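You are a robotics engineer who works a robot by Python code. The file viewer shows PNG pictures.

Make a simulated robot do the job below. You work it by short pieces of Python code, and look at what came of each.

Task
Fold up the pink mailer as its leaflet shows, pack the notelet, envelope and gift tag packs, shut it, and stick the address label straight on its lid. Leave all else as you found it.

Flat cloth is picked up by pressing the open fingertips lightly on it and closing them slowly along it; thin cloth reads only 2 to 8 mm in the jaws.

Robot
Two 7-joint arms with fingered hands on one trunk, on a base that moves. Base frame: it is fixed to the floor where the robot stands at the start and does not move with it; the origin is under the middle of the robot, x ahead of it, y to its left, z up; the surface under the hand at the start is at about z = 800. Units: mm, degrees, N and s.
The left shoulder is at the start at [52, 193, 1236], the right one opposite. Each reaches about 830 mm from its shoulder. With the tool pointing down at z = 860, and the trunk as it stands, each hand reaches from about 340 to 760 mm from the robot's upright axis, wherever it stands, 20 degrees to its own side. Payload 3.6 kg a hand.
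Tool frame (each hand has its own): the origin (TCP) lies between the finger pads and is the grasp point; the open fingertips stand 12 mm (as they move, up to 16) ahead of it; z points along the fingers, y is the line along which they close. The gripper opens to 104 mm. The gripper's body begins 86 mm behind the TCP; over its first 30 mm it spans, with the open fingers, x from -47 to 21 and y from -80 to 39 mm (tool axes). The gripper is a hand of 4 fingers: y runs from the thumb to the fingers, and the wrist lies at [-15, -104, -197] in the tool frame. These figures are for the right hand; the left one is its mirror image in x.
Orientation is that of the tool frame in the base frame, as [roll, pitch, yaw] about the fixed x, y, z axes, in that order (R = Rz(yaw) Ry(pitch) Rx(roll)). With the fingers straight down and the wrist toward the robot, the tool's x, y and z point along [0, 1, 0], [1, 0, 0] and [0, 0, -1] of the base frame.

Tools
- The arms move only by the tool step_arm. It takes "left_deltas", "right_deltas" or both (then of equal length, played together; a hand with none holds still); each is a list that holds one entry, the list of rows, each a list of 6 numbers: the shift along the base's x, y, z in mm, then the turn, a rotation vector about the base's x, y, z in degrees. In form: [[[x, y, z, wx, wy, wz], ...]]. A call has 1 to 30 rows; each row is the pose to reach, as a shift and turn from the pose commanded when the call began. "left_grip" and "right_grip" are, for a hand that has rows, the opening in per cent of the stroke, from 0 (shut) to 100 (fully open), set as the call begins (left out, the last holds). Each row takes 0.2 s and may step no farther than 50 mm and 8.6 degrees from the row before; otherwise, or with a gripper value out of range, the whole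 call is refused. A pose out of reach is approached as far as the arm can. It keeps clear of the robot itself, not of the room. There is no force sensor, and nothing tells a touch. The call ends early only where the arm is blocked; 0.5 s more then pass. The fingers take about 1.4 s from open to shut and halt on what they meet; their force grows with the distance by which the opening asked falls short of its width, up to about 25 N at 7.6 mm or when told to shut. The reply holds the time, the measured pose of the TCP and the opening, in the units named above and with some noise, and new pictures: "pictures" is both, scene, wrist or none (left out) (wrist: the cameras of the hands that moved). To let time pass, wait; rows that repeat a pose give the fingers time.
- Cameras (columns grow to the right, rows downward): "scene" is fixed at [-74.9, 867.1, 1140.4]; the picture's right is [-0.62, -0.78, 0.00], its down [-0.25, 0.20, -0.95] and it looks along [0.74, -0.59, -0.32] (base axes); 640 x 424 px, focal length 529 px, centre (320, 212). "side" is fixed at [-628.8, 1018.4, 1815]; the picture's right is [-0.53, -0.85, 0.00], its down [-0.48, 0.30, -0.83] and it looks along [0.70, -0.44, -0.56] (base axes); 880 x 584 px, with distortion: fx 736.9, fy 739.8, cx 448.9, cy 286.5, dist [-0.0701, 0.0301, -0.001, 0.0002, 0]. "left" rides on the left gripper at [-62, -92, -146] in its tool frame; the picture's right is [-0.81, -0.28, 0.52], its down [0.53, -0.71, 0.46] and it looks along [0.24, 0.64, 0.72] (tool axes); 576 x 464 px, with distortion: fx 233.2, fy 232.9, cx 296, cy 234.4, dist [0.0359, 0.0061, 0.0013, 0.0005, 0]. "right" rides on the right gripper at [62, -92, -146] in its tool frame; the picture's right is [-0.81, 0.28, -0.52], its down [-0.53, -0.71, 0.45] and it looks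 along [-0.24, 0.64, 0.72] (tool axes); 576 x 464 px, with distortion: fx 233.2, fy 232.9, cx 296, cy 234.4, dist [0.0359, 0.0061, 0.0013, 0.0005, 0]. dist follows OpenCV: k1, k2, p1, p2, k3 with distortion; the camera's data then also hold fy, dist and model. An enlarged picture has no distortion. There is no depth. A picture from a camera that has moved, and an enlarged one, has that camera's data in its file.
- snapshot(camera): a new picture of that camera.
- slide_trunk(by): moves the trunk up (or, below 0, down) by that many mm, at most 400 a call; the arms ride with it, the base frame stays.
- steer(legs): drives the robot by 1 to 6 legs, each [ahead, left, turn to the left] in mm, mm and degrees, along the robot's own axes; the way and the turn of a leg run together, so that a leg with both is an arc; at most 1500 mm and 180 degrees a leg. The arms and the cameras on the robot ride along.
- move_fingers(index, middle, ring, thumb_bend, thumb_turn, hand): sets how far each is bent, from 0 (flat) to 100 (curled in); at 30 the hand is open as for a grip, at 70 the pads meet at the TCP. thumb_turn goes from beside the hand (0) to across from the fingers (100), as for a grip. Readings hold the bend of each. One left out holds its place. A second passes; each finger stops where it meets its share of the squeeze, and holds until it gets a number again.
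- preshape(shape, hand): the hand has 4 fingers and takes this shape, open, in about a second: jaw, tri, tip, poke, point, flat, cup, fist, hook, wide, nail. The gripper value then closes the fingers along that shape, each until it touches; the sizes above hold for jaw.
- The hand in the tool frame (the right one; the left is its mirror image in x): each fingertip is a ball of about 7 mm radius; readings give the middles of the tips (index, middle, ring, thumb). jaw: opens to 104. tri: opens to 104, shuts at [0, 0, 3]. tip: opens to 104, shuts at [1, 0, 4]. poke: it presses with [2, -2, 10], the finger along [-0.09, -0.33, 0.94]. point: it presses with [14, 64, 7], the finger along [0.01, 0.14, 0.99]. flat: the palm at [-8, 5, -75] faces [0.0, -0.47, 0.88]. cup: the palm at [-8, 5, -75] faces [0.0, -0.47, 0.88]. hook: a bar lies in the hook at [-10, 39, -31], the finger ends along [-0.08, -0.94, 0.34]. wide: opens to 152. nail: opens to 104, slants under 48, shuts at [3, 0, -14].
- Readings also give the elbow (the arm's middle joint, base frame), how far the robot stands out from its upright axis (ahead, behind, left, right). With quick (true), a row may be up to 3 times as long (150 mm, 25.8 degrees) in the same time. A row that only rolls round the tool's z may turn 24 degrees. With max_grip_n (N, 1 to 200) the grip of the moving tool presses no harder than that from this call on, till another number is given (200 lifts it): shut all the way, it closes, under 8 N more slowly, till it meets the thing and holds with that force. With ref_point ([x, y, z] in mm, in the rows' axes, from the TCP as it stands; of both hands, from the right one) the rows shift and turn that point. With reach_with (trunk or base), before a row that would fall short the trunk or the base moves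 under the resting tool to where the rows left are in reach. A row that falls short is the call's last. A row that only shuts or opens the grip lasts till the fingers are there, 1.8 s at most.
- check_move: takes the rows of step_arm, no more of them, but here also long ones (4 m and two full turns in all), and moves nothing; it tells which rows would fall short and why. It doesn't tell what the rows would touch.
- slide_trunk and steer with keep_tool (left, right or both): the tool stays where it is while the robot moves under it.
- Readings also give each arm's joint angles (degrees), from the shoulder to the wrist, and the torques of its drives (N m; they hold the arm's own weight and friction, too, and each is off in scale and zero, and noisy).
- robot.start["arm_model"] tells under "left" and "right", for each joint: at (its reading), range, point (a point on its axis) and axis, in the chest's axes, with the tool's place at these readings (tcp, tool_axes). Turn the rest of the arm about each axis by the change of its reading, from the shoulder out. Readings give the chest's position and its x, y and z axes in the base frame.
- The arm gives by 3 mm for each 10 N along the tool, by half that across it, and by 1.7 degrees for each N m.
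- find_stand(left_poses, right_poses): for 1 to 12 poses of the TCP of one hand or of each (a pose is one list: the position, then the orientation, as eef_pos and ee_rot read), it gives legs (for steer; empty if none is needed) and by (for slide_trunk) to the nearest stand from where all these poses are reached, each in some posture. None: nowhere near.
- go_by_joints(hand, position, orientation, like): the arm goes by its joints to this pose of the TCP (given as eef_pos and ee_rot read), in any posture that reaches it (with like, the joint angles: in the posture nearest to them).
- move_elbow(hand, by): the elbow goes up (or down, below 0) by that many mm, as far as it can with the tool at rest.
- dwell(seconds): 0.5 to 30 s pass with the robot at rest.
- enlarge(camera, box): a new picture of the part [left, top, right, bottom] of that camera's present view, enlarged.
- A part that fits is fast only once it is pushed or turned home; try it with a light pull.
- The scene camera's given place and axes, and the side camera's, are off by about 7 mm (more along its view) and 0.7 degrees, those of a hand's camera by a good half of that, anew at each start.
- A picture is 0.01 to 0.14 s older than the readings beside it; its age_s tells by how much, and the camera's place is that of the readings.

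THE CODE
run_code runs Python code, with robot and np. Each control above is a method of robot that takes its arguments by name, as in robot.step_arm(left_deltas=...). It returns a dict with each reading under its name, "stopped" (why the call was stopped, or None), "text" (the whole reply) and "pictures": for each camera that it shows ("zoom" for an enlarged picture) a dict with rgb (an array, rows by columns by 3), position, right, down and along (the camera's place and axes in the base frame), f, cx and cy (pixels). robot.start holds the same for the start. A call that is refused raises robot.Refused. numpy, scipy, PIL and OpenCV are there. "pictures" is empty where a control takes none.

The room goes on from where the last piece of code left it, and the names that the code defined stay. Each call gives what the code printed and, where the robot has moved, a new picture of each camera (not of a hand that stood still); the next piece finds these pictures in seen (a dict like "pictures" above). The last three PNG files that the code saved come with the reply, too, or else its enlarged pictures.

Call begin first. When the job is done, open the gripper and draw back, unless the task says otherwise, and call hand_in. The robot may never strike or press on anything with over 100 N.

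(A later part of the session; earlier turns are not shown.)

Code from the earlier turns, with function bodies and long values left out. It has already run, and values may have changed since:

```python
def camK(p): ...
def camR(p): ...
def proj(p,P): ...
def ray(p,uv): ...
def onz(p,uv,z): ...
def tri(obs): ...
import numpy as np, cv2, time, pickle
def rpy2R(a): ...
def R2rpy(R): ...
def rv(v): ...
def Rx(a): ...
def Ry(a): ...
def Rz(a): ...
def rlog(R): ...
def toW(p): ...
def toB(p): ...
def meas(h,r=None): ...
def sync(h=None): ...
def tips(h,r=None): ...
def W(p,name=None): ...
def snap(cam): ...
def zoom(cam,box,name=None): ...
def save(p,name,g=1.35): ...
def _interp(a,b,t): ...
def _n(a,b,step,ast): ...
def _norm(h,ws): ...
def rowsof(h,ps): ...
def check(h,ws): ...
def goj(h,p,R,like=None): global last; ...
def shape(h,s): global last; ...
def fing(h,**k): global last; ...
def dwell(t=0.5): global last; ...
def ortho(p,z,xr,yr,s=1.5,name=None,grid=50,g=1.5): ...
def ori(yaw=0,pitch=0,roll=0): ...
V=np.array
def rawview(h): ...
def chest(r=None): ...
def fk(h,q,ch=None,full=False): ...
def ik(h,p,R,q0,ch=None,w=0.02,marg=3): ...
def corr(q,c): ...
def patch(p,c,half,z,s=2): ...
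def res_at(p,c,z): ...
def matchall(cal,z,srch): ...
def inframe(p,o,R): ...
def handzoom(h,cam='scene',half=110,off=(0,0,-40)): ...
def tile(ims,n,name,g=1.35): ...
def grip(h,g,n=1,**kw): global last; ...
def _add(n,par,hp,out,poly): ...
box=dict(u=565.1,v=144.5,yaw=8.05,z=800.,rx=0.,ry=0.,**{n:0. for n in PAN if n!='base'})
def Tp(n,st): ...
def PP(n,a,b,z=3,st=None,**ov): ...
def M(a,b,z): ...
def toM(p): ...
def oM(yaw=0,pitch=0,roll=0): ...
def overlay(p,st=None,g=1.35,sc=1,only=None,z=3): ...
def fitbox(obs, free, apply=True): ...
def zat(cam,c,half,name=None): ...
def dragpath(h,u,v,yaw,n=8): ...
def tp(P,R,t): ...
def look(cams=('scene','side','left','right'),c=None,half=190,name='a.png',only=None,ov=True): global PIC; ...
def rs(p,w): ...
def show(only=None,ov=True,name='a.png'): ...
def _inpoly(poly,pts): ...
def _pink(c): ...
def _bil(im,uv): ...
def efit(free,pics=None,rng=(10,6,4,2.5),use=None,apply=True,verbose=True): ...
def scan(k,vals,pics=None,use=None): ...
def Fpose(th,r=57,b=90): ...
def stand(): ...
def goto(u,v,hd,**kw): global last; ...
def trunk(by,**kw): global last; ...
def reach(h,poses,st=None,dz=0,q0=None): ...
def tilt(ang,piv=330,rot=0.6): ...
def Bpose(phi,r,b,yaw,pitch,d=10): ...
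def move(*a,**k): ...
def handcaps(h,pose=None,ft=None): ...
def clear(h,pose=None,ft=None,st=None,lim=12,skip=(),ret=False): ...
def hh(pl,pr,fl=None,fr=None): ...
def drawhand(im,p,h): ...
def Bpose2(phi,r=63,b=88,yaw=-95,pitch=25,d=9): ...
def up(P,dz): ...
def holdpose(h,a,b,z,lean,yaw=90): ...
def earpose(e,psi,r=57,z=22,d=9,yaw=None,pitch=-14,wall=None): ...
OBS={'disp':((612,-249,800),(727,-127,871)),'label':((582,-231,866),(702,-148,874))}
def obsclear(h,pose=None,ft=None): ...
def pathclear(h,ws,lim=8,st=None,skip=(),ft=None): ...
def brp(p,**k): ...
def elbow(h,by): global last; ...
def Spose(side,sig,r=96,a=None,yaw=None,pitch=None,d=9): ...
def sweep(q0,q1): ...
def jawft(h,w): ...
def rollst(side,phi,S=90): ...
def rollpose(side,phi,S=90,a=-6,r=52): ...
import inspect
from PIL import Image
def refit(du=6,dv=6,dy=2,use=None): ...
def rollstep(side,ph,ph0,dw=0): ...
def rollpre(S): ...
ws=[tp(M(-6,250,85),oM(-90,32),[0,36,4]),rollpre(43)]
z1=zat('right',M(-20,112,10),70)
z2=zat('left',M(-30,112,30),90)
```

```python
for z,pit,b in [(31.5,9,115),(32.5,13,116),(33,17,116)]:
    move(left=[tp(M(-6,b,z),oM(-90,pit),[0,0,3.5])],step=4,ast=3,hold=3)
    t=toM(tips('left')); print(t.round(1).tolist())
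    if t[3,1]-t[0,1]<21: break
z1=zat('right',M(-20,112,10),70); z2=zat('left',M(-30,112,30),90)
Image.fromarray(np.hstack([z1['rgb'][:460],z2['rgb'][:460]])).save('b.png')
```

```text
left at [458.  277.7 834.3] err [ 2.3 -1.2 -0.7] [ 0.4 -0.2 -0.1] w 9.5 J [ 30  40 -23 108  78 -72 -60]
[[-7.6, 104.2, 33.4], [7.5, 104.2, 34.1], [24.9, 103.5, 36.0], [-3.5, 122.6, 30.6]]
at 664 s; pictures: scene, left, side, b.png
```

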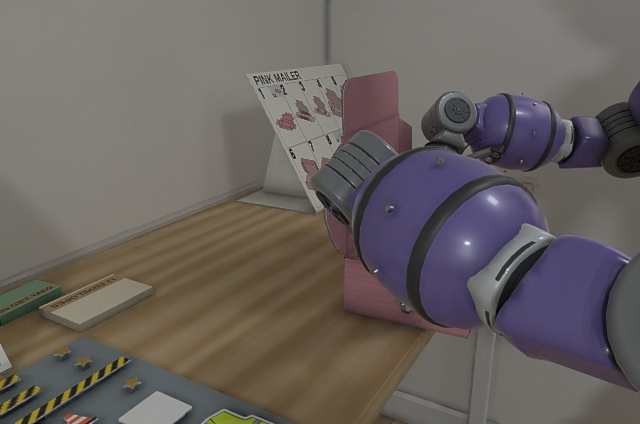

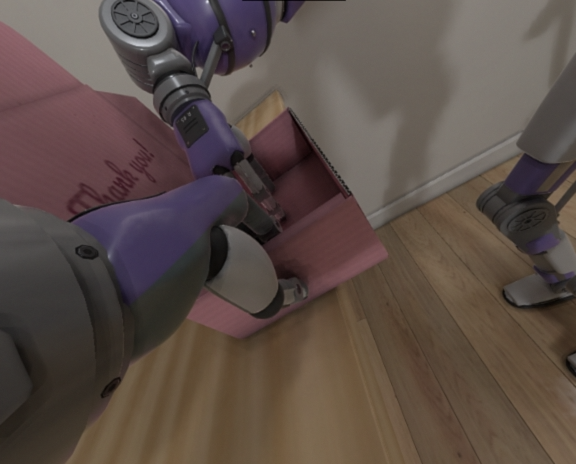

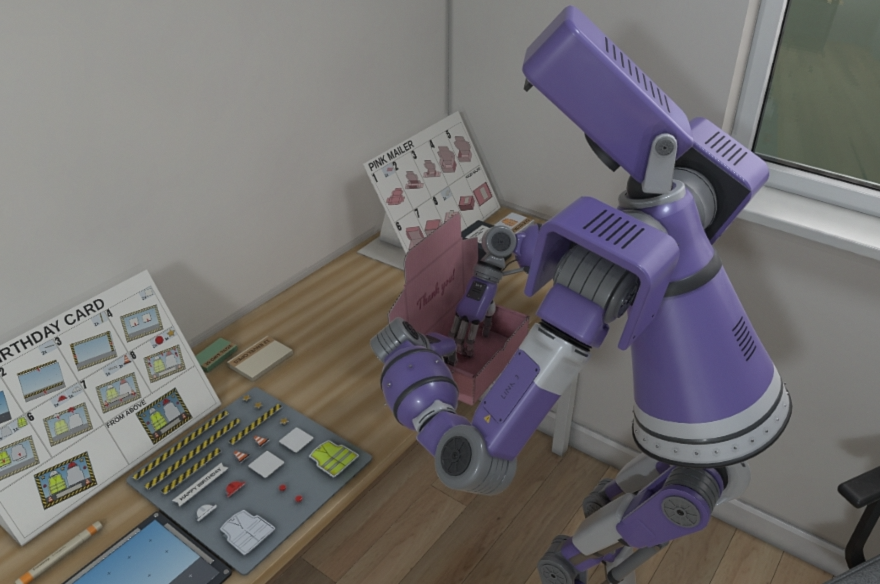

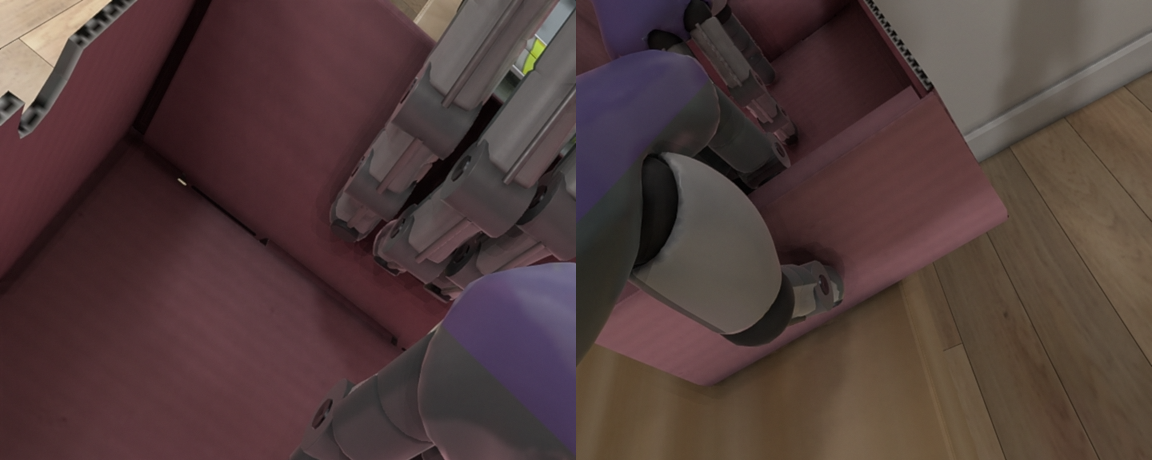

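```python
move(left=[tp(M(-6,115,28.5),oM(-90,6),[0,0,3.5])],step=3,ast=3,hold=2)
move(left=[tp(M(-6,115,30),oM(-90,6),[0,0,3.5])],step=3,ast=3)
grip('left',45,2)
box.update(SL=90,TL=90,IL=90,FL=90,BL=90)
z1=zat('right',M(-20,112,10),70)
move(right=[holdpose('right',8,-49,20,0)],step=10)
move(left=[tp(M(-6,115,110),oM(-90,6),[0,0,3.5]),tp(M(-20,190,150),oM(-80,15),[0,0,3.5])],right=[holdpose('right',0,-45,110,0),tp(M(-20,-190,150),oM(80,15),[0,0,3.5])],step=22)
look(half=220,ov=False)
efit(['u','v','yaw','B','F','SL','SR'],rng=(4,2.5))
z2=zat('right',M(0,112,20),100); z3=zat('left',M(0,-112,20),100)
Image.fromarray(np.hstack([z1['rgb'][:460],z2['rgb'][:460],z3['rgb'][:460]])).save('b.png')
show()
```

```text
left at [456.1 277.8 832.6] err [ 0.4 -0.9  0.6] [-0.2 -0.2 -0.2] w 8.9 J [ 31  40 -24 108  76 -73 -57]
left at [455.7 278.  832.8] err [-0.1 -0.7 -0.7] [-0.2 -0.2 -0.2] w 8.9 J [ 31  40 -24 109  76 -73 -57]
left grip 45 w 45.9 [52.0, 52.0, 52.0, 52.0, 100.0] [[-6.0, 30.0, 4.6], [10.9, 29.3, 4.7], [26.6, 30.9, -0.4], [-0.3, -30.8, 2.7]]
right at [478.9 115.7 822.6] err [-1.   0.2 -0.9] [0.1 0.1 0. ] w 61.3 J [ 44  22 -35  98  63 -83 -57]
left at [438.4 352.6 954.1] err [ 1.5 -0.6  0.7] [ 0.1 -0.1  0.2] w 46.1 J [ 15  53   4 123  96 -71 -50]
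right at [460.1 -28.4 951.9] err [-0.6 -0.6 -1.5] [-0.1 -0.1  0.3] w 61.5 J [ 33  40  -2 111  92 -91 -57]
{'u': 469.0, 'v': 163.6, 'yaw': 3.6, 'B': 86.6, 'F': 89.3, 'SL': 90.7, 'SR': 90.5} {'base': '32/33', 'B': '2/2', 'SL': '38/38', 'TL': '3/3', 'WL': '27/49', 'F': '29/29', 'Tuck': '22/25', 'BR': '5/6', 'SR': '17/22', 'TR': '2/2', 'IR': '22/26', 'WR': '37/45', 'Lid': '1/1', 'FR': '3/5', 'FL': '0/3', 'BL': '0/2', 'IL': '12/18'}
at 673 s; pictures: scene, right, left, side, b.png, a.png
```

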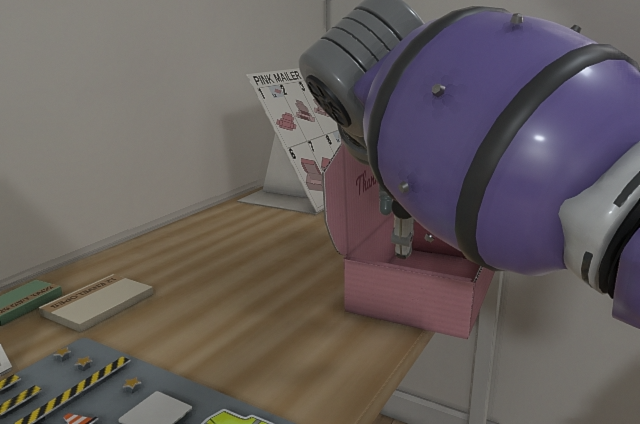

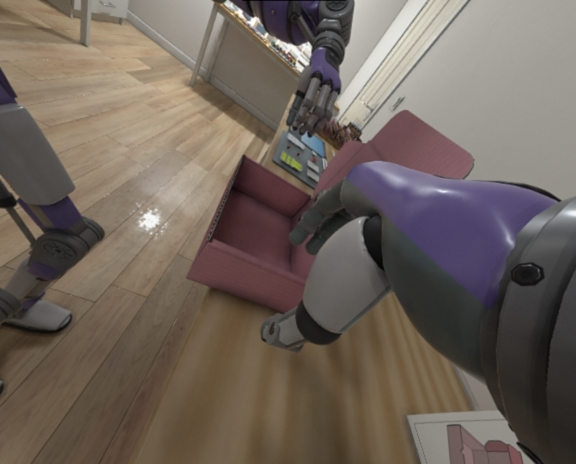

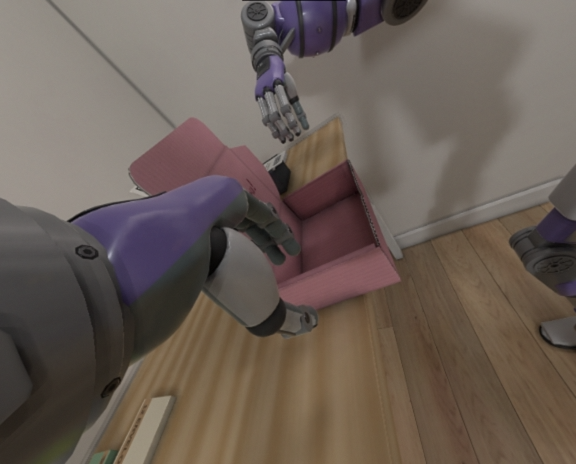

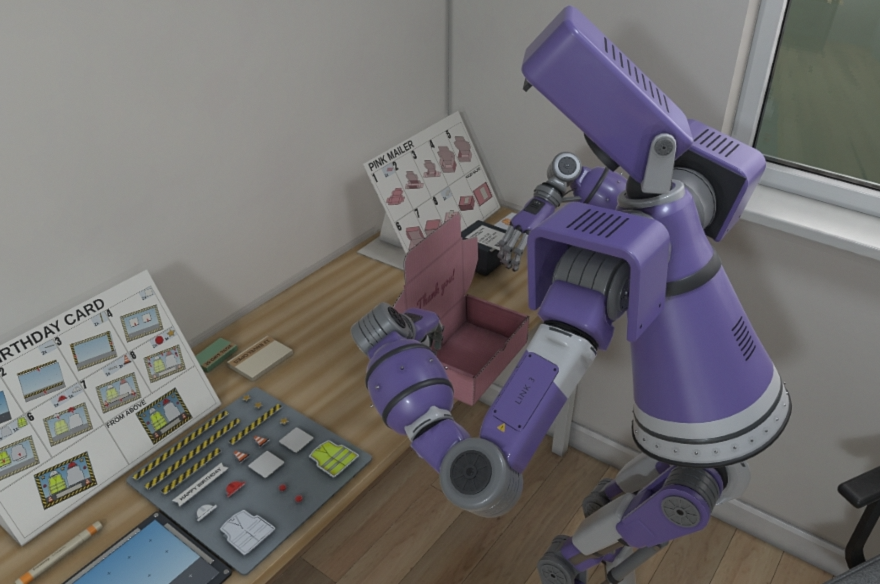

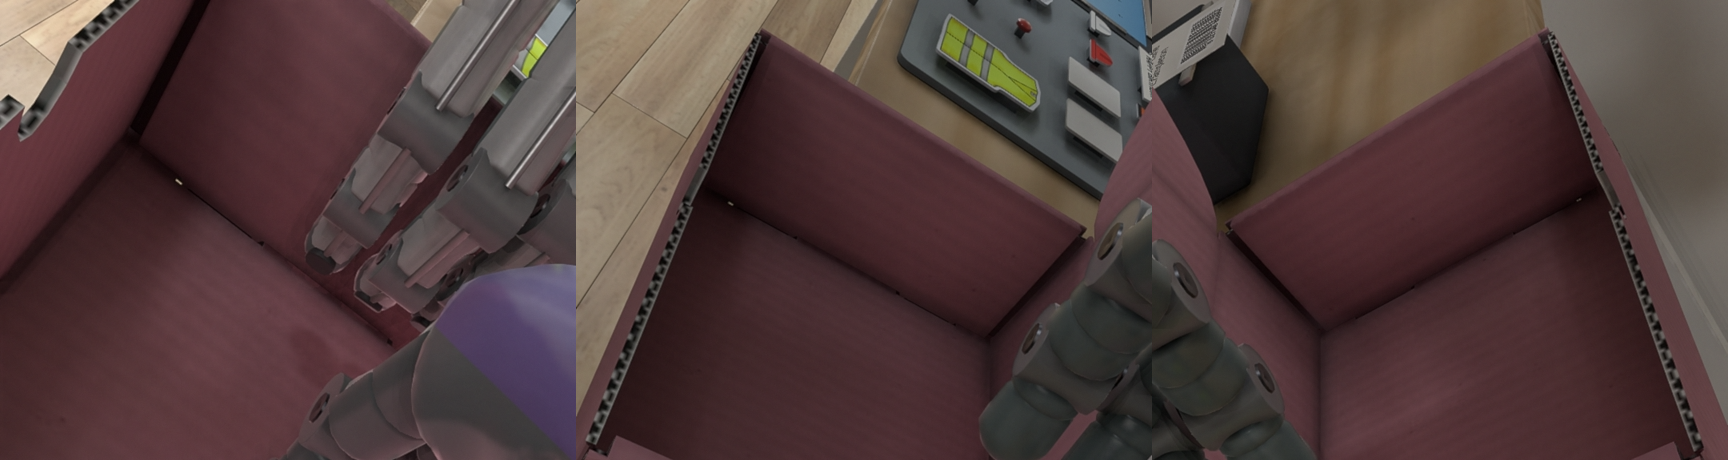

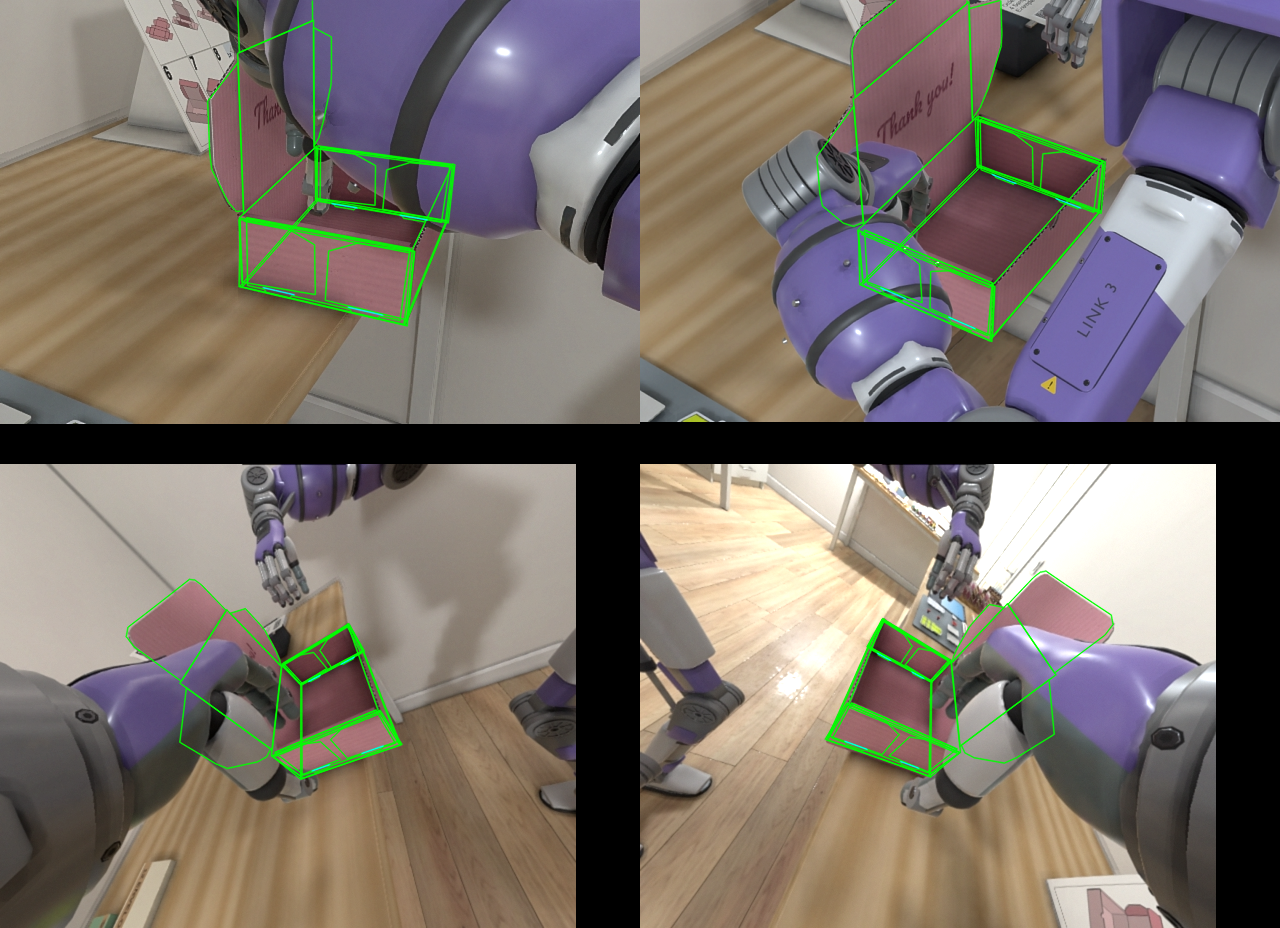

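```python
def wallpose(h,z,a=-6,pit=4,b=115):
    s=1 if h=='left' else -1
    return tp(M(a,s*b,z),oM(-s*90,pit),[0,0,3.5])
move(left=[wallpose('left',115),wallpose('left',45)],right=[wallpose('right',115),wallpose('right',45)],step=22,lg=40,rg=40)
move(left=[wallpose('left',45)],right=[wallpose('right',45)],lg=0,rg=0,hold=5,max_grip_n=10)
L=dragpath('left',522,165,0,6);Rr=dragpath('right',522,165,0,6)
move(left=L,right=Rr,step=10)
box.update(u=522,v=165,yaw=0)
move(left=[wallpose('left',45)],right=[wallpose('right',45)],lg=45,rg=45,hold=4,max_grip_n=200)
move(left=[wallpose('left',115),tp(M(-60,200,170),oM(-70,10),[0,0,3.5])],right=[wallpose('right',115),tp(M(-60,-200,170),oM(70,10),[0,0,3.5])],step=25)
look(half=220,ov=False)
efit(['u','v','yaw','B','F'],rng=(6,4,2.5))
show()
```

```text
left at [453.5 277.2 845.1] err [-2.3 -1.  -3.4] [ 0.  -0.1  0.1] w 39.3 J [ 33  42 -27 112  75 -73 -52]
right at [469.8  46.6 848.7] err [-0.3 -1.6  0.2] [-0.1 -0.   0. ] w 41.0 J [ 40  31 -25 102  74 -87 -63]
left at [453.3 277.  845.3] err [-2.5 -1.3 -3.2] [ 0.  -0.1  0. ] w 4.6 J [ 33  42 -27 112  75 -73 -52]
right at [469.4  47.9 848.9] err [-0.8 -0.4  0.4] [-0.1 -0.  -0.1] w 7.6 J [ 40  31 -25 102  74 -87 -63]
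left at [513.9 279.9 848.5] err [-2.1 -0.3  0. ] [-0.1  0.2  0.2] w 3.7 J [ 45  36 -30  96  78 -78 -60]
right at [516.6  50.1 848.1] err [ 0.6  0.4 -0.4] [0.  0.1 0. ] w 7.5 J [ 46  27 -26  93  72 -86 -64]
left at [513.5 280.  848.4] err [-2.5 -0.3 -0.1] [ 0.   0.1 -0.1] w 46.2 J [ 45  36 -30  96  78 -79 -61]
right at [516.6  50.2 848.2] err [ 0.6  0.5 -0.3] [0.  0.1 0. ] w 45.8 J [ 46  27 -26  93  72 -86 -64]
left at [462.8 363.3 974.1] err [ 1.  -2.3  0.7] [ 0.2 -0.2  0. ] w 46.2 J [ 23  56   1 123  91 -73 -39]
right at [459.7 -35.  972.2] err [-2.1  0.6 -1.2] [-0.   0.  -0.1] w 45.8 J [ 30  42   1 121  84 -87 -40]
{'u': 522.3, 'v': 166.8, 'yaw': 0.2, 'B': 86.3, 'F': 89.6} {'base': '13/14', 'F': '77/89', 'B': '1/1', 'Tuck': '24/29', 'FL': '3/6', 'BL': '8/8', 'SL': '43/44', 'TL': '3/3', 'WL': '35/50', 'SR': '20/22', 'TR': '2/3', 'IR': '21/24', 'IL': '5/6', 'BR': '3/4', 'WR': '32/39', 'Lid': '1/1', 'FR': '1/2'}
at 685 s; pictures: scene, right, left, side, a.png
```

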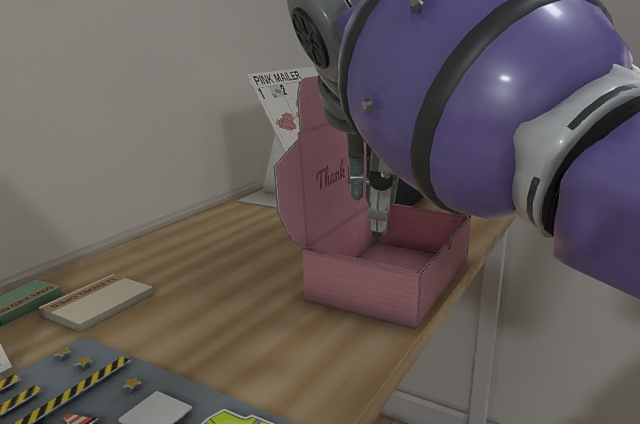

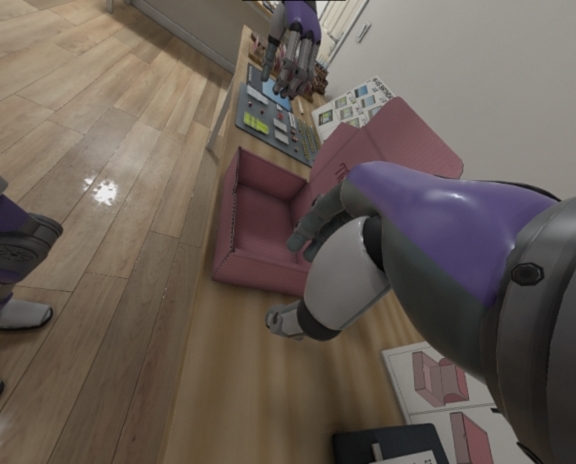

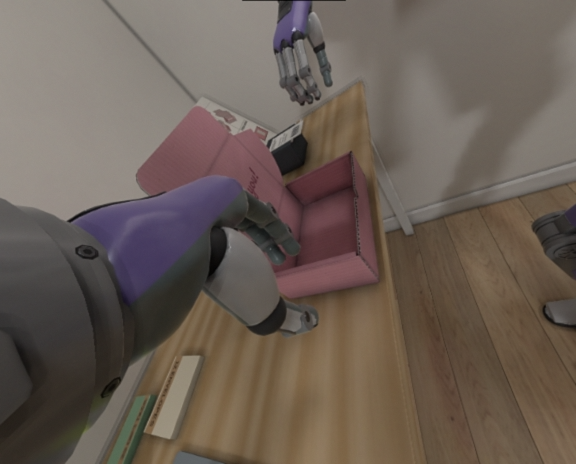

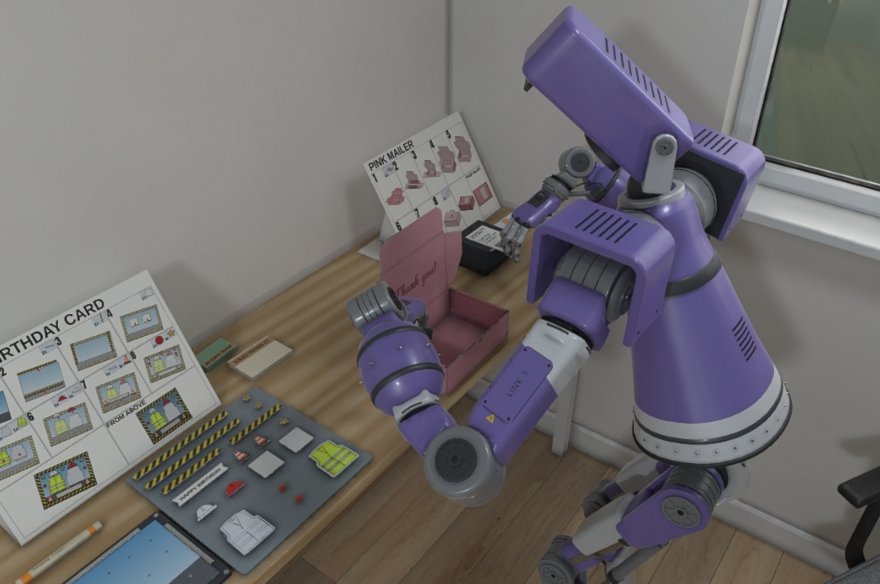

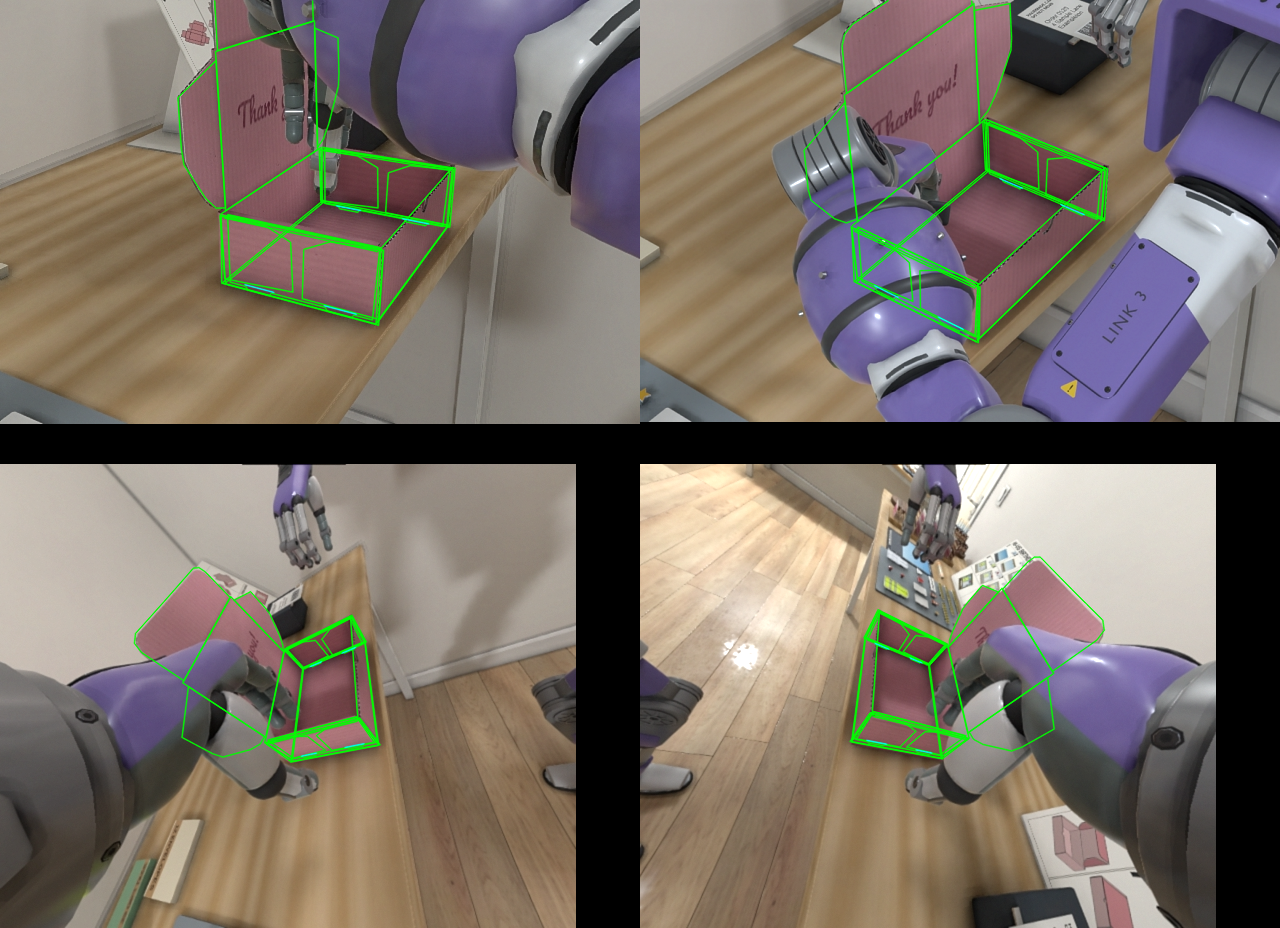

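```python
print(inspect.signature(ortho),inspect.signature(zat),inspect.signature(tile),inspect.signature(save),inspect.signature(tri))
z1=zat('scene',V([870,450,810]),130); z2=zat('side',V([870,450,810]),130); z3=zat('left',V([870,450,810]),130)
Image.fromarray(z1['rgb']).save('a.png');Image.fromarray(z2['rgb']).save('b.png');Image.fromarray(z3['rgb']).save('c.png')
```

```text
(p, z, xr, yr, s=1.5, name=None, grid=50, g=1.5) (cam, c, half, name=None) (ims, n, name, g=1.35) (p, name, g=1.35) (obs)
at 685 s; pictures: a.png, b.png, c.png
```

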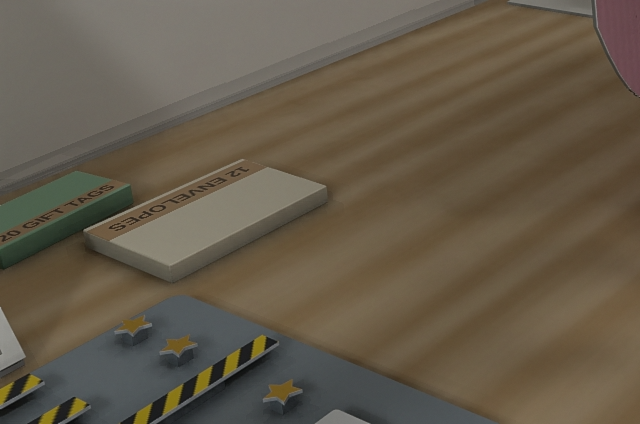

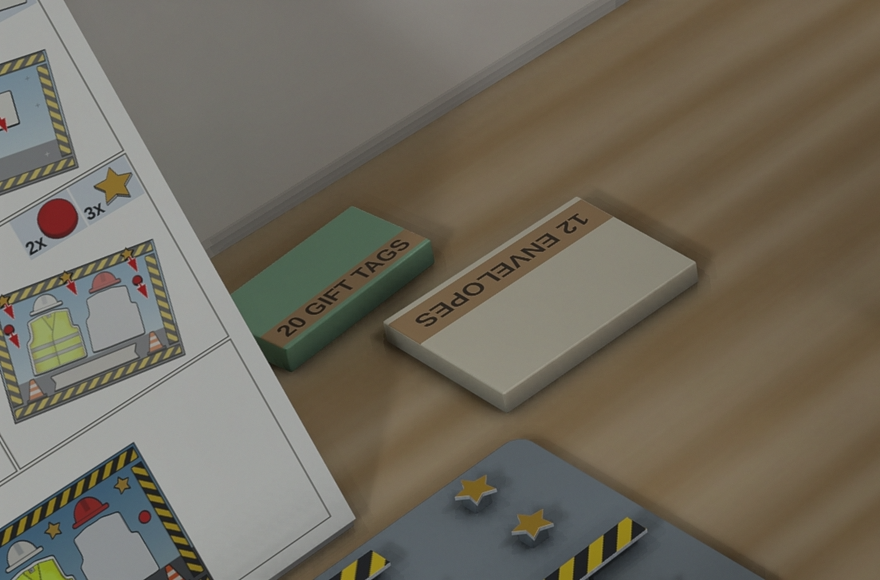

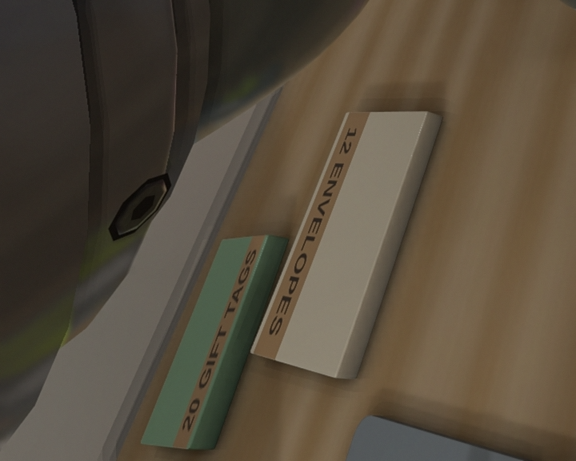

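```python
from scipy.optimize import least_squares
def cub(x,c):  # x: u,v,yaw,du,dv,h ; c: (su,sv,top)
    return V([x[0],x[1],800])+Rz(x[2])@V([c[0]*x[3]/2,c[1]*x[4]/2,c[2]*x[5]])
def fitcub(obs,x0):
    f=lambda x:np.concatenate([(proj(p,[cub(x,c)])[0]-uv)*np.linalg.norm(cub(x,c)-p['position'])/p['f'] for p,c,uv in obs])
    s=least_squares(f,x0); print(s.x.round(1),'rms',np.sqrt((s.fun**2).mean()).round(2)); return s.x
env=fitcub([(z1,(-1,1,1),(168,265)),(z2,(-1,1,1),(505,394)),(z3,(-1,1,1),(336,377)),(z1,(-1,-1,1),(327,185)),(z2,(-1,-1,1),(697,262)),(z3,(-1,-1,1),(427,111)),
 (z1,(1,-1,1),(244,158)),(z2,(1,-1,1),(578,196)),(z3,(1,-1,1),(346,112)),(z1,(1,1,1),(83,231)),(z2,(1,1,1),(383,323)),(z3,(1,1,1),(250,352)),(z1,(-1,1,0),(170,282)),(z2,(-1,1,0),(507,412)),(z3,(-1,1,0),(355,378))],[840,440,0,80,120,15])
tag=fitcub([(z1,(-1,-1,1),(131,185)),(z2,(-1,-1,1),(432,240)),(z3,(-1,-1,1),(268,235)),(z1,(1,-1,1),(79,170)),(z2,(1,-1,1),(352,206)),(z3,(1,-1,1),(220,239)),(z2,(-1,1,1),(288,350)),(z3,(-1,1,1),(189,448)),(z3,(1,1,1),(141,443)),(z2,(-1,1,0),(291,371)),(z3,(-1,1,0),(214,448)),(z2,(-1,-1,0),(434,263)),(z1,(-1,-1,0),(133,207))],[930,490,0,60,100,15])
ws=[(V([480,-150,1000.]),ori(30,15)),(V([520,-260,1000.]),ori(-10,15))]
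print(check('right',ws))
move(right=ws,step=30)
```

```text
[830.7 426.9  -1.4  79.3 113.7  11.7] rms 0.83
[917.6 479.5   5.   48.4  89.2  13.7] rms 0.92
every row is in reach
right fingertips at the last pose, as now bent (base frame): [[608.0, -31.0, 1004.0], [612.0, -47.0, 1004.0], [615.0, -64.0, 1008.0], [551.0, -49.0, 989.0]]
right at [ 518.9 -260.3  999.2] err [-1.1 -0.3 -0.8] [ 0.  -0.3  0.1] w 45.8 J [ 18  36  27 123  38 -78   7]
at 688 s; pictures: scene, right, side
```

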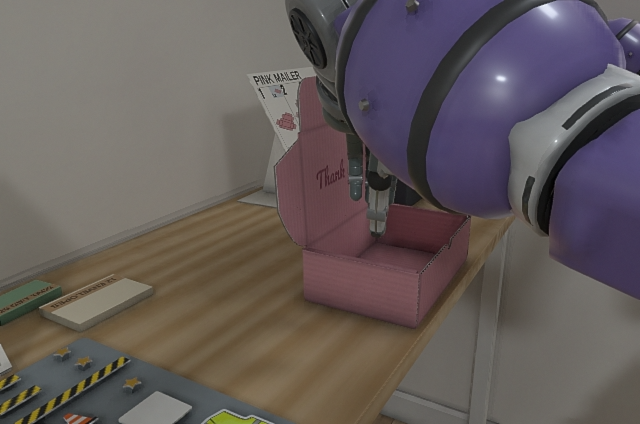

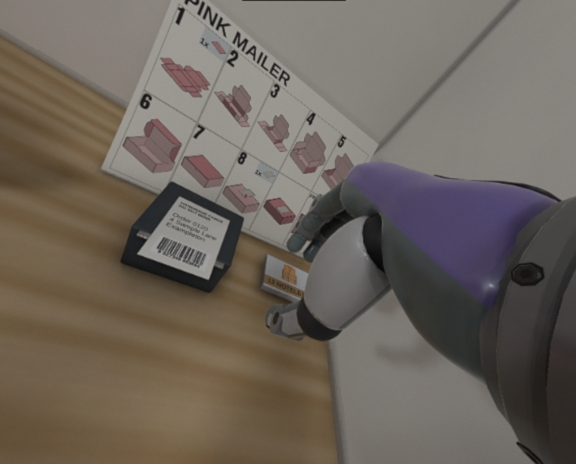

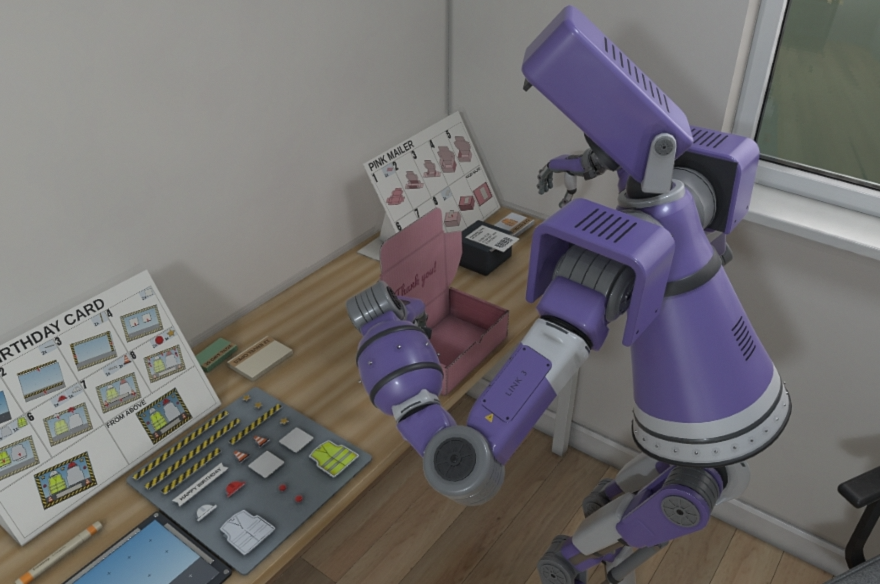

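```python
ws=[(V([540,-300,990.]),ori(-40,10))]
print(check('right',ws), 'wall clearance', [c[1][1] for c in handcaps('right',ws[0])][-3:])
move(right=ws,step=30)
n1=zat('right',V([700,-365,810]),110); n2=zat('side',V([700,-365,810]),110); n3=zat('right',V([800,-280,870]),170)
save(n1,'a.png');save(n2,'b.png');save(n3,'c.png')
```

```text
every row is in reach
right fingertips at the last pose, as now bent (base frame): [[644.0, -76.0, 991.0], [640.0, -93.0, 991.0], [634.0, -109.0, 995.0], [585.0, -64.0, 982.0]] wall clearance [np.float64(-256.50502442619444), np.float64(-228.35851739170326), np.float64(-177.9708411740037)]
right at [ 539.1 -300.8  989.7] err [-0.9 -0.8 -0.3] [ 0.1  0.1 -0.1] w 45.8 J [ 32  34  15 116  10 -92  30]
at 689 s; pictures: scene, right, side, a.png, b.png, c.png
```

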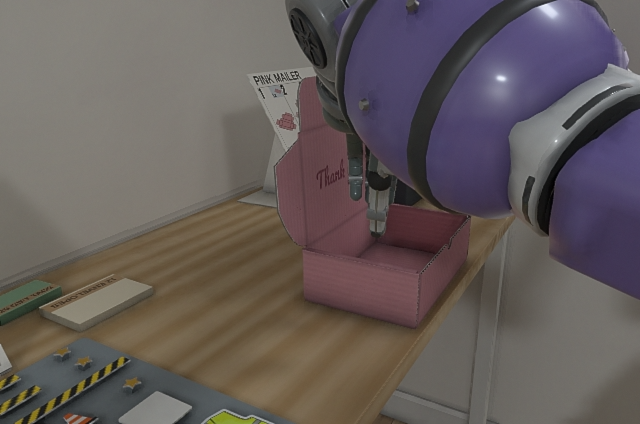

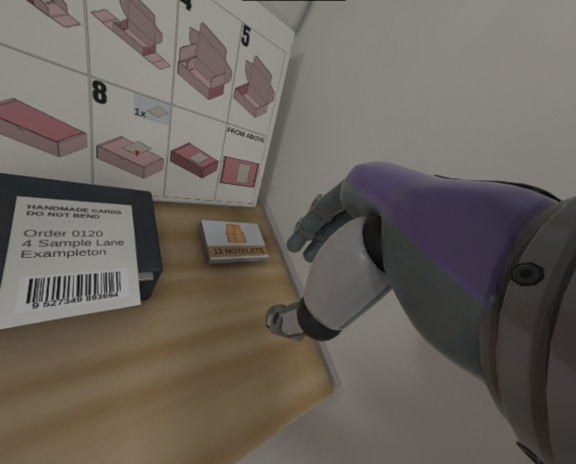

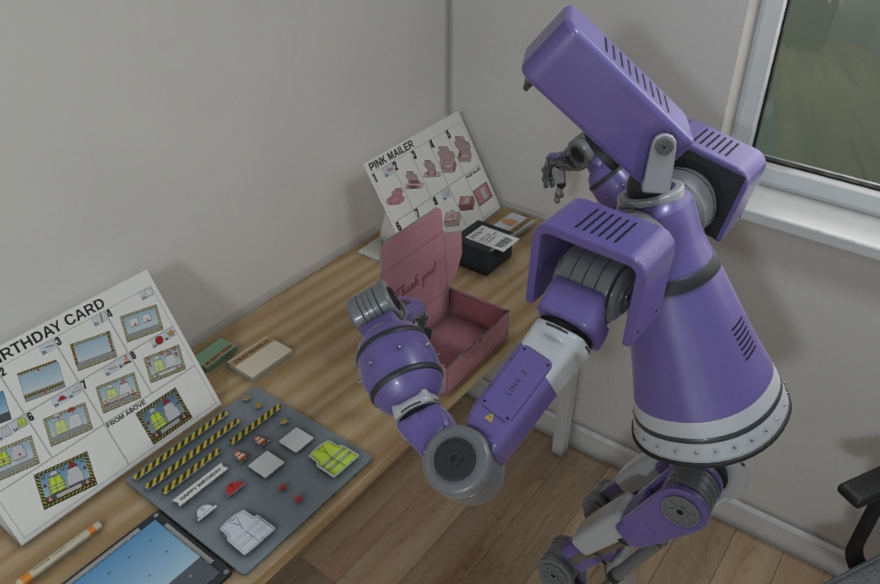

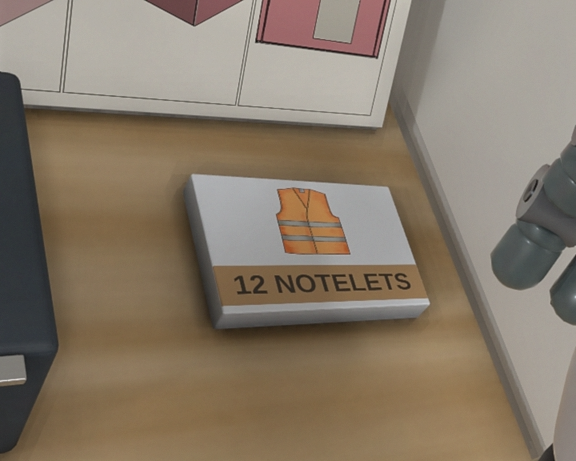

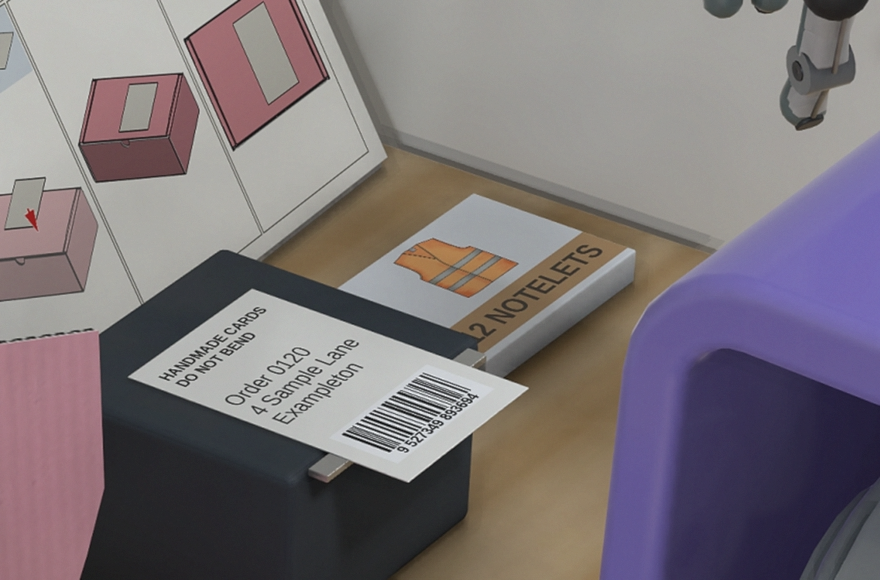

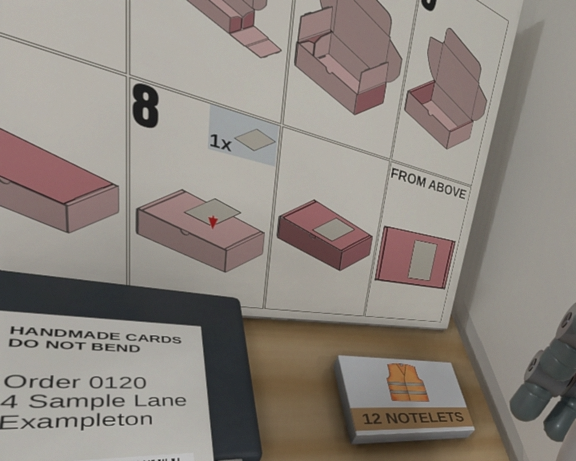

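```python
note=fitcub([(n1,(1,1,1),(192,174)),(n1,(1,-1,1),(389,186)),(n1,(-1,-1,1),(431,304)),(n1,(-1,1,1),(222,313)),(n1,(-1,1,0),(216,330)),(n2,(1,-1,1),(474,194)),(n2,(-1,-1,1),(635,250)),(n2,(-1,-1,0),(634,281))],[700,-365,0,75,105,15])
lz=zat('right',V([645,-190,870]),90); save(lz,'a.png')
fa=zoom('right',[212,140,276,200]); save(fa,'b.png')
fb=zoom('right',[88,120,226,190]); save(fb,'c.png')
print([onz(n1,q,800).round(0) for q in [(395,110),(530,461),(383,128),(24,108)]])
```

```text
[ 690.6 -377.7   -1.7   73.5  105.1   13.3] rms 0.47
[array([[ 796., -468.,  800.]]), array([[ 568., -462.,  800.]]), array([[ 781., -454.,  800.]]), array([[ 772., -266.,  800.]])]
at 689 s; pictures: a.png, b.png, c.png
```

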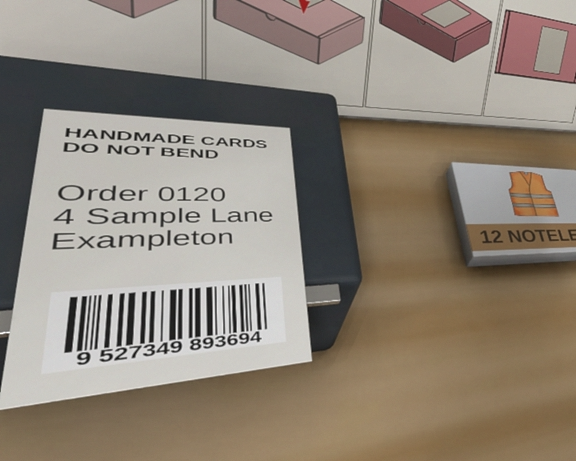

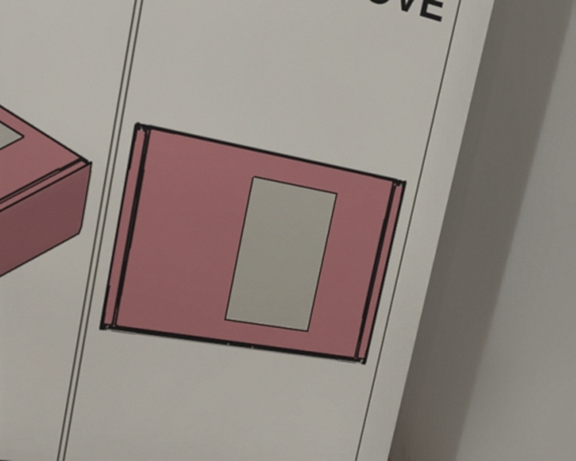

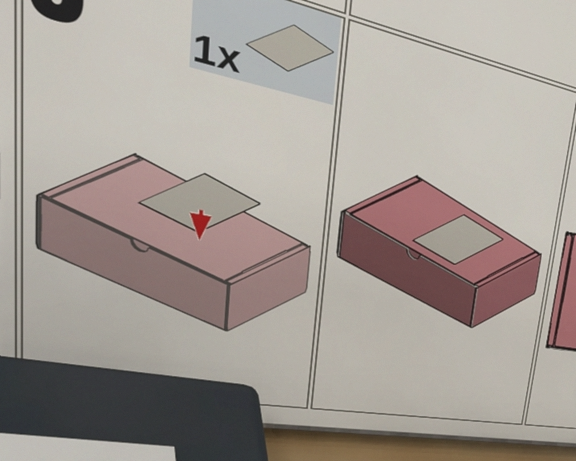

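```python
import cv2
H=cv2.getPerspectiveTransform(np.float32([(136,124),(405,182),(365,363),(101,328)]),np.float32([(78,120.5),(78,-120.5),(-78,-120.5),(-78,120.5)]))
q=cv2.perspectiveTransform(np.float32([[(254,177),(337,193),(308,331),(225,319)]]),H)[0]; print(q.round(1),q.mean(0))
Lc=[tri([(lz,(44,108)),(n2,(128,377))]),tri([(lz,(290,127)),(n2,(253,289))]),tri([(lz,(312,361)),(n2,(529,388))]),tri([(lz,(-2,409)),(n2,(410,482))])]
for c in Lc: print(c)
```

```text
[[ 57.3  16.9]
 [ 58.  -59.2]
 [-57.5 -59. ]
 [-57.4  18.2]] [  0.1 -20.8]
(array([ 696.1, -149.9,  876.3]), [0.365993133786629, 0.3659931337866482])
(array([ 695. , -225.8,  876.4]), [0.5451163978407967, 0.5451163978406305])
(array([ 581.2, -224.4,  876.1]), [0.21528245835031862, 0.2152824583503931])
(array([ 582.1, -148.7,  876.1]), [0.5247271060779352, 0.5247271060779103])
at 689 s; pictures: none, as the robot has not moved
```

```python
sd=snap('side'); sc=snap('scene')
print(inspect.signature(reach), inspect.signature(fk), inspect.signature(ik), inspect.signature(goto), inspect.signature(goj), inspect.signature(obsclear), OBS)
def ray(p,uv):
    a=onz(p,uv,0)[0]; d=a-p['position']; d/=np.linalg.norm(d)
    return d if d@p['along']>0 else -d
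def onv(p,uv,v):
    d=ray(p,uv); return p['position']+d*(v-p['position'][1])/d[1]
for q in [(720,200),(790,228),(870,257),(762,178),(870,220)]: print(q,onv(sd,q,-470).round(0),onv(sd,q,-430).round(0))
print('bday',onz(sd,(221,408),800), onv(sd,(149,270),580))
print(stand())
src=open('lib.py').read(); i=src.find('def reach'); print(src[i:i+1500])
```

```text
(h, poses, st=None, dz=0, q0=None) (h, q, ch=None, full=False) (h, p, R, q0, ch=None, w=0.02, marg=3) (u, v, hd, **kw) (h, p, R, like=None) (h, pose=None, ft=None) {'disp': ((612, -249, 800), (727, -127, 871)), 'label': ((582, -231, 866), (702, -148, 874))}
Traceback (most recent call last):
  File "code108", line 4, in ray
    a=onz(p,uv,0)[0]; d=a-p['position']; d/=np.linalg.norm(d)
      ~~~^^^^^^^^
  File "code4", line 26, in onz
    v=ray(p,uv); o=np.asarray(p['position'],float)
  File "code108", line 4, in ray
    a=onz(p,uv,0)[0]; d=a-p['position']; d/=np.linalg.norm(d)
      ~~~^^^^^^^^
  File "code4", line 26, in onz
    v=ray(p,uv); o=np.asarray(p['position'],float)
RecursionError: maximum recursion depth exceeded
at 689 s; pictures: none, as the robot has not moved
```

```python
src=open('lib.py').read(); i=src.find('def ray'); print(i); print(src[i:i+900] if i>=0 else '')
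print({k:(v if k!='rgb' else v.shape) for k,v in sd.items()})
print([l for l in src.split('\n') if l.startswith('def ')])
```

```text
-1

{'position': array([-193.1, 1181.2, 1821.7]), 'right': array([-0.8, -0.6,  0. ]), 'down': array([-0.3,  0.5, -0.8]), 'along': array([ 0.5, -0.7, -0.6]), 'f': 736.9, 'cx': 448.9, 'cy': 286.5, 'fy': 739.8, 'dist': array([-0.1,  0. , -0. ,  0. ,  0. ]), 'model': 'radial', 'age_s': 0.073, 'rgb': (584, 880, 3)}
["def rpy2R(a): return Rot.from_euler('xyz',a,degrees=True).as_matrix()", "def R2rpy(R): return Rot.from_matrix(R).as_euler('xyz',degrees=True)", 'def rv(v): return Rot.from_rotvec(np.asarray(v,float),degrees=True).as_matrix()', 'def Rx(a): return rv([a,0,0])', 'def Ry(a): return rv([0,a,0])', 'def Rz(a): return rv([0,0,a])', 'def rlog(R): return Rot.from_matrix(R).as_rotvec(degrees=True)', 'def toW(p): return np.asarray(p,float)@RW', 'def toB(p): return np.asarray(p,float)@RW.T', 'def meas(h,r=None):', 'def sync(h=None):', 'def tips(h,r=None):', 'def W(p,name=None):', 'def snap(cam):', 'def zoom(cam,box,name=None):', 'def save(p,name,g=1.35):', 'def _interp(a,b,t):', 'def _n(a,b,step,ast):', 'def _norm(h,ws):', 'def rowsof(h,ps):', 'def move(left=None,right=None,step=30,ast=7,lg=None,rg=None,hold=0,quiet=False,**kw):', 'def check(h,ws):', 'def goj(h,p,R,like=None):', 'def shape(h,s):', 'def fing(h,**k):', 'def dwell(t=0.5):', 'def ortho(p,z,xr,yr,s=1.5,name=None,grid=50,g=1.5):', 'def chest(r=None):', 'def fk(h,q,ch=None,full=False):', 'def ik(h,p,R,q0,ch=None,w=0.02,marg=3):', 'def _add(n,par,hp,out,poly): PAN[n]=dict(par=par,hp=V(hp,float),out=V(out,float),poly=V(poly,float))', 'def Tp(n,st):', 'def PP(n,a,b,z=3,st=None,**ov):', "def M(a,b,z): return V([box['u'],box['v'],800.])+Rz(box['yaw'])@V([a,b,z],float)", "def toM(p): return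 (np.asarray(p)-V([box['u'],box['v'],800.]))@Rz(box['yaw'])", "def oM(yaw=0,pitch=0,roll=0): return ori(yaw+box['yaw'],pitch,roll)", 'def overlay(p,st=None,g=1.35,sc=1,only=None,z=3):', 'def fitbox(obs,free,apply=True):', 'def zat(cam,c,half,name=None):', 'def out(im,name): Image.fromarray(im).save(name)', 'def _inpoly(poly,pts):', 'def _pink(c): return (c[...,0]>1.22*c[...,1])&(c[...,2]>0.93*c[...,1])&(c[...,0]>1.08*c[...,2])&(c[...,0]>25)', 'def _bil(im,uv):', 'def efit(free,pics=None,rng=(10,6,4,2.5),use=None,apply=True,verbose=True):', 'def scan(k,vals,pics=None,use=None):', 'def handcaps(h,pose=None,ft=None):', 'def clear(h,pose=None,ft=None,st=None,lim=12,skip=(),ret=False):', 'def hh(pl,pr,fl=None,fr=None):', 'def drawhand(im,p,h):']
at 689 s; pictures: none, as the robot has not moved
```

```python
def ray(p,uv):
    uv=np.atleast_2d(np.asarray(uv,float))
    K=np.array([[p['f'],0,p['cx']],[0,p.get('fy',p['f']),p['cy']],[0,0,1.]])
    D=np.asarray(p['dist'],float) if p.get('dist') is not None else np.zeros(5)
    n=cv2.undistortPointsIter(uv.reshape(-1,1,2),K,D,None,None,(cv2.TERM_CRITERIA_COUNT|cv2.TERM_CRITERIA_EPS,40,1e-9)).reshape(-1,2)
    d=n[:,:1]*V(p['right'])+n[:,1:]*V(p['down'])+V(p['along'])
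    return d/np.linalg.norm(d,axis=1,keepdims=True)
X=V([700,-300,800.])
for p in (sd,sc,snap('right'),lz): print(onz(p,proj(p,[X])[0],800).round(2))
print(tri([(lz,(44,108)),(n2,(128,377))]))
def onv(p,uv,v):
    d=ray(p,uv)[0]; return p['position']+d*(v-p['position'][1])/d[1]
for q in [(720,200),(790,228),(870,257),(762,178),(870,220)]: print(q,onv(sd,q,-470).round(0),onv(sd,q,-430).round(0))
print('bday',onz(sd,(221,408),800), onv(sd,(149,270),580))
print(stand())
```

```text
[[ 699.9 -300.   800. ]]
[[ 700.1 -300.3  800. ]]
[[ 700. -300.  800.]]
[[ 700. -300.  800.]]
(array([ 696.1, -149.9,  876.3]), [0.365993133786629, 0.3659931337866482])
(720, 200) [ 177. -470. 1008.] [ 169. -430. 1027.]
(790, 228) [   7. -470.  989.] [   3. -430. 1009.]
(870, 257) [-171. -470.  976.] [-172. -430.  997.]
(762, 178) [  96. -470. 1090.] [  89. -430. 1107.]
(870, 220) [-145. -470. 1061.] [-147. -430. 1080.]
bday [[785.8 574.8 800. ]] [ 909.6  580.  1081.3]
[ 79.6 166.4  -2. ]
at 689 s; pictures: none, as the robot has not moved
```

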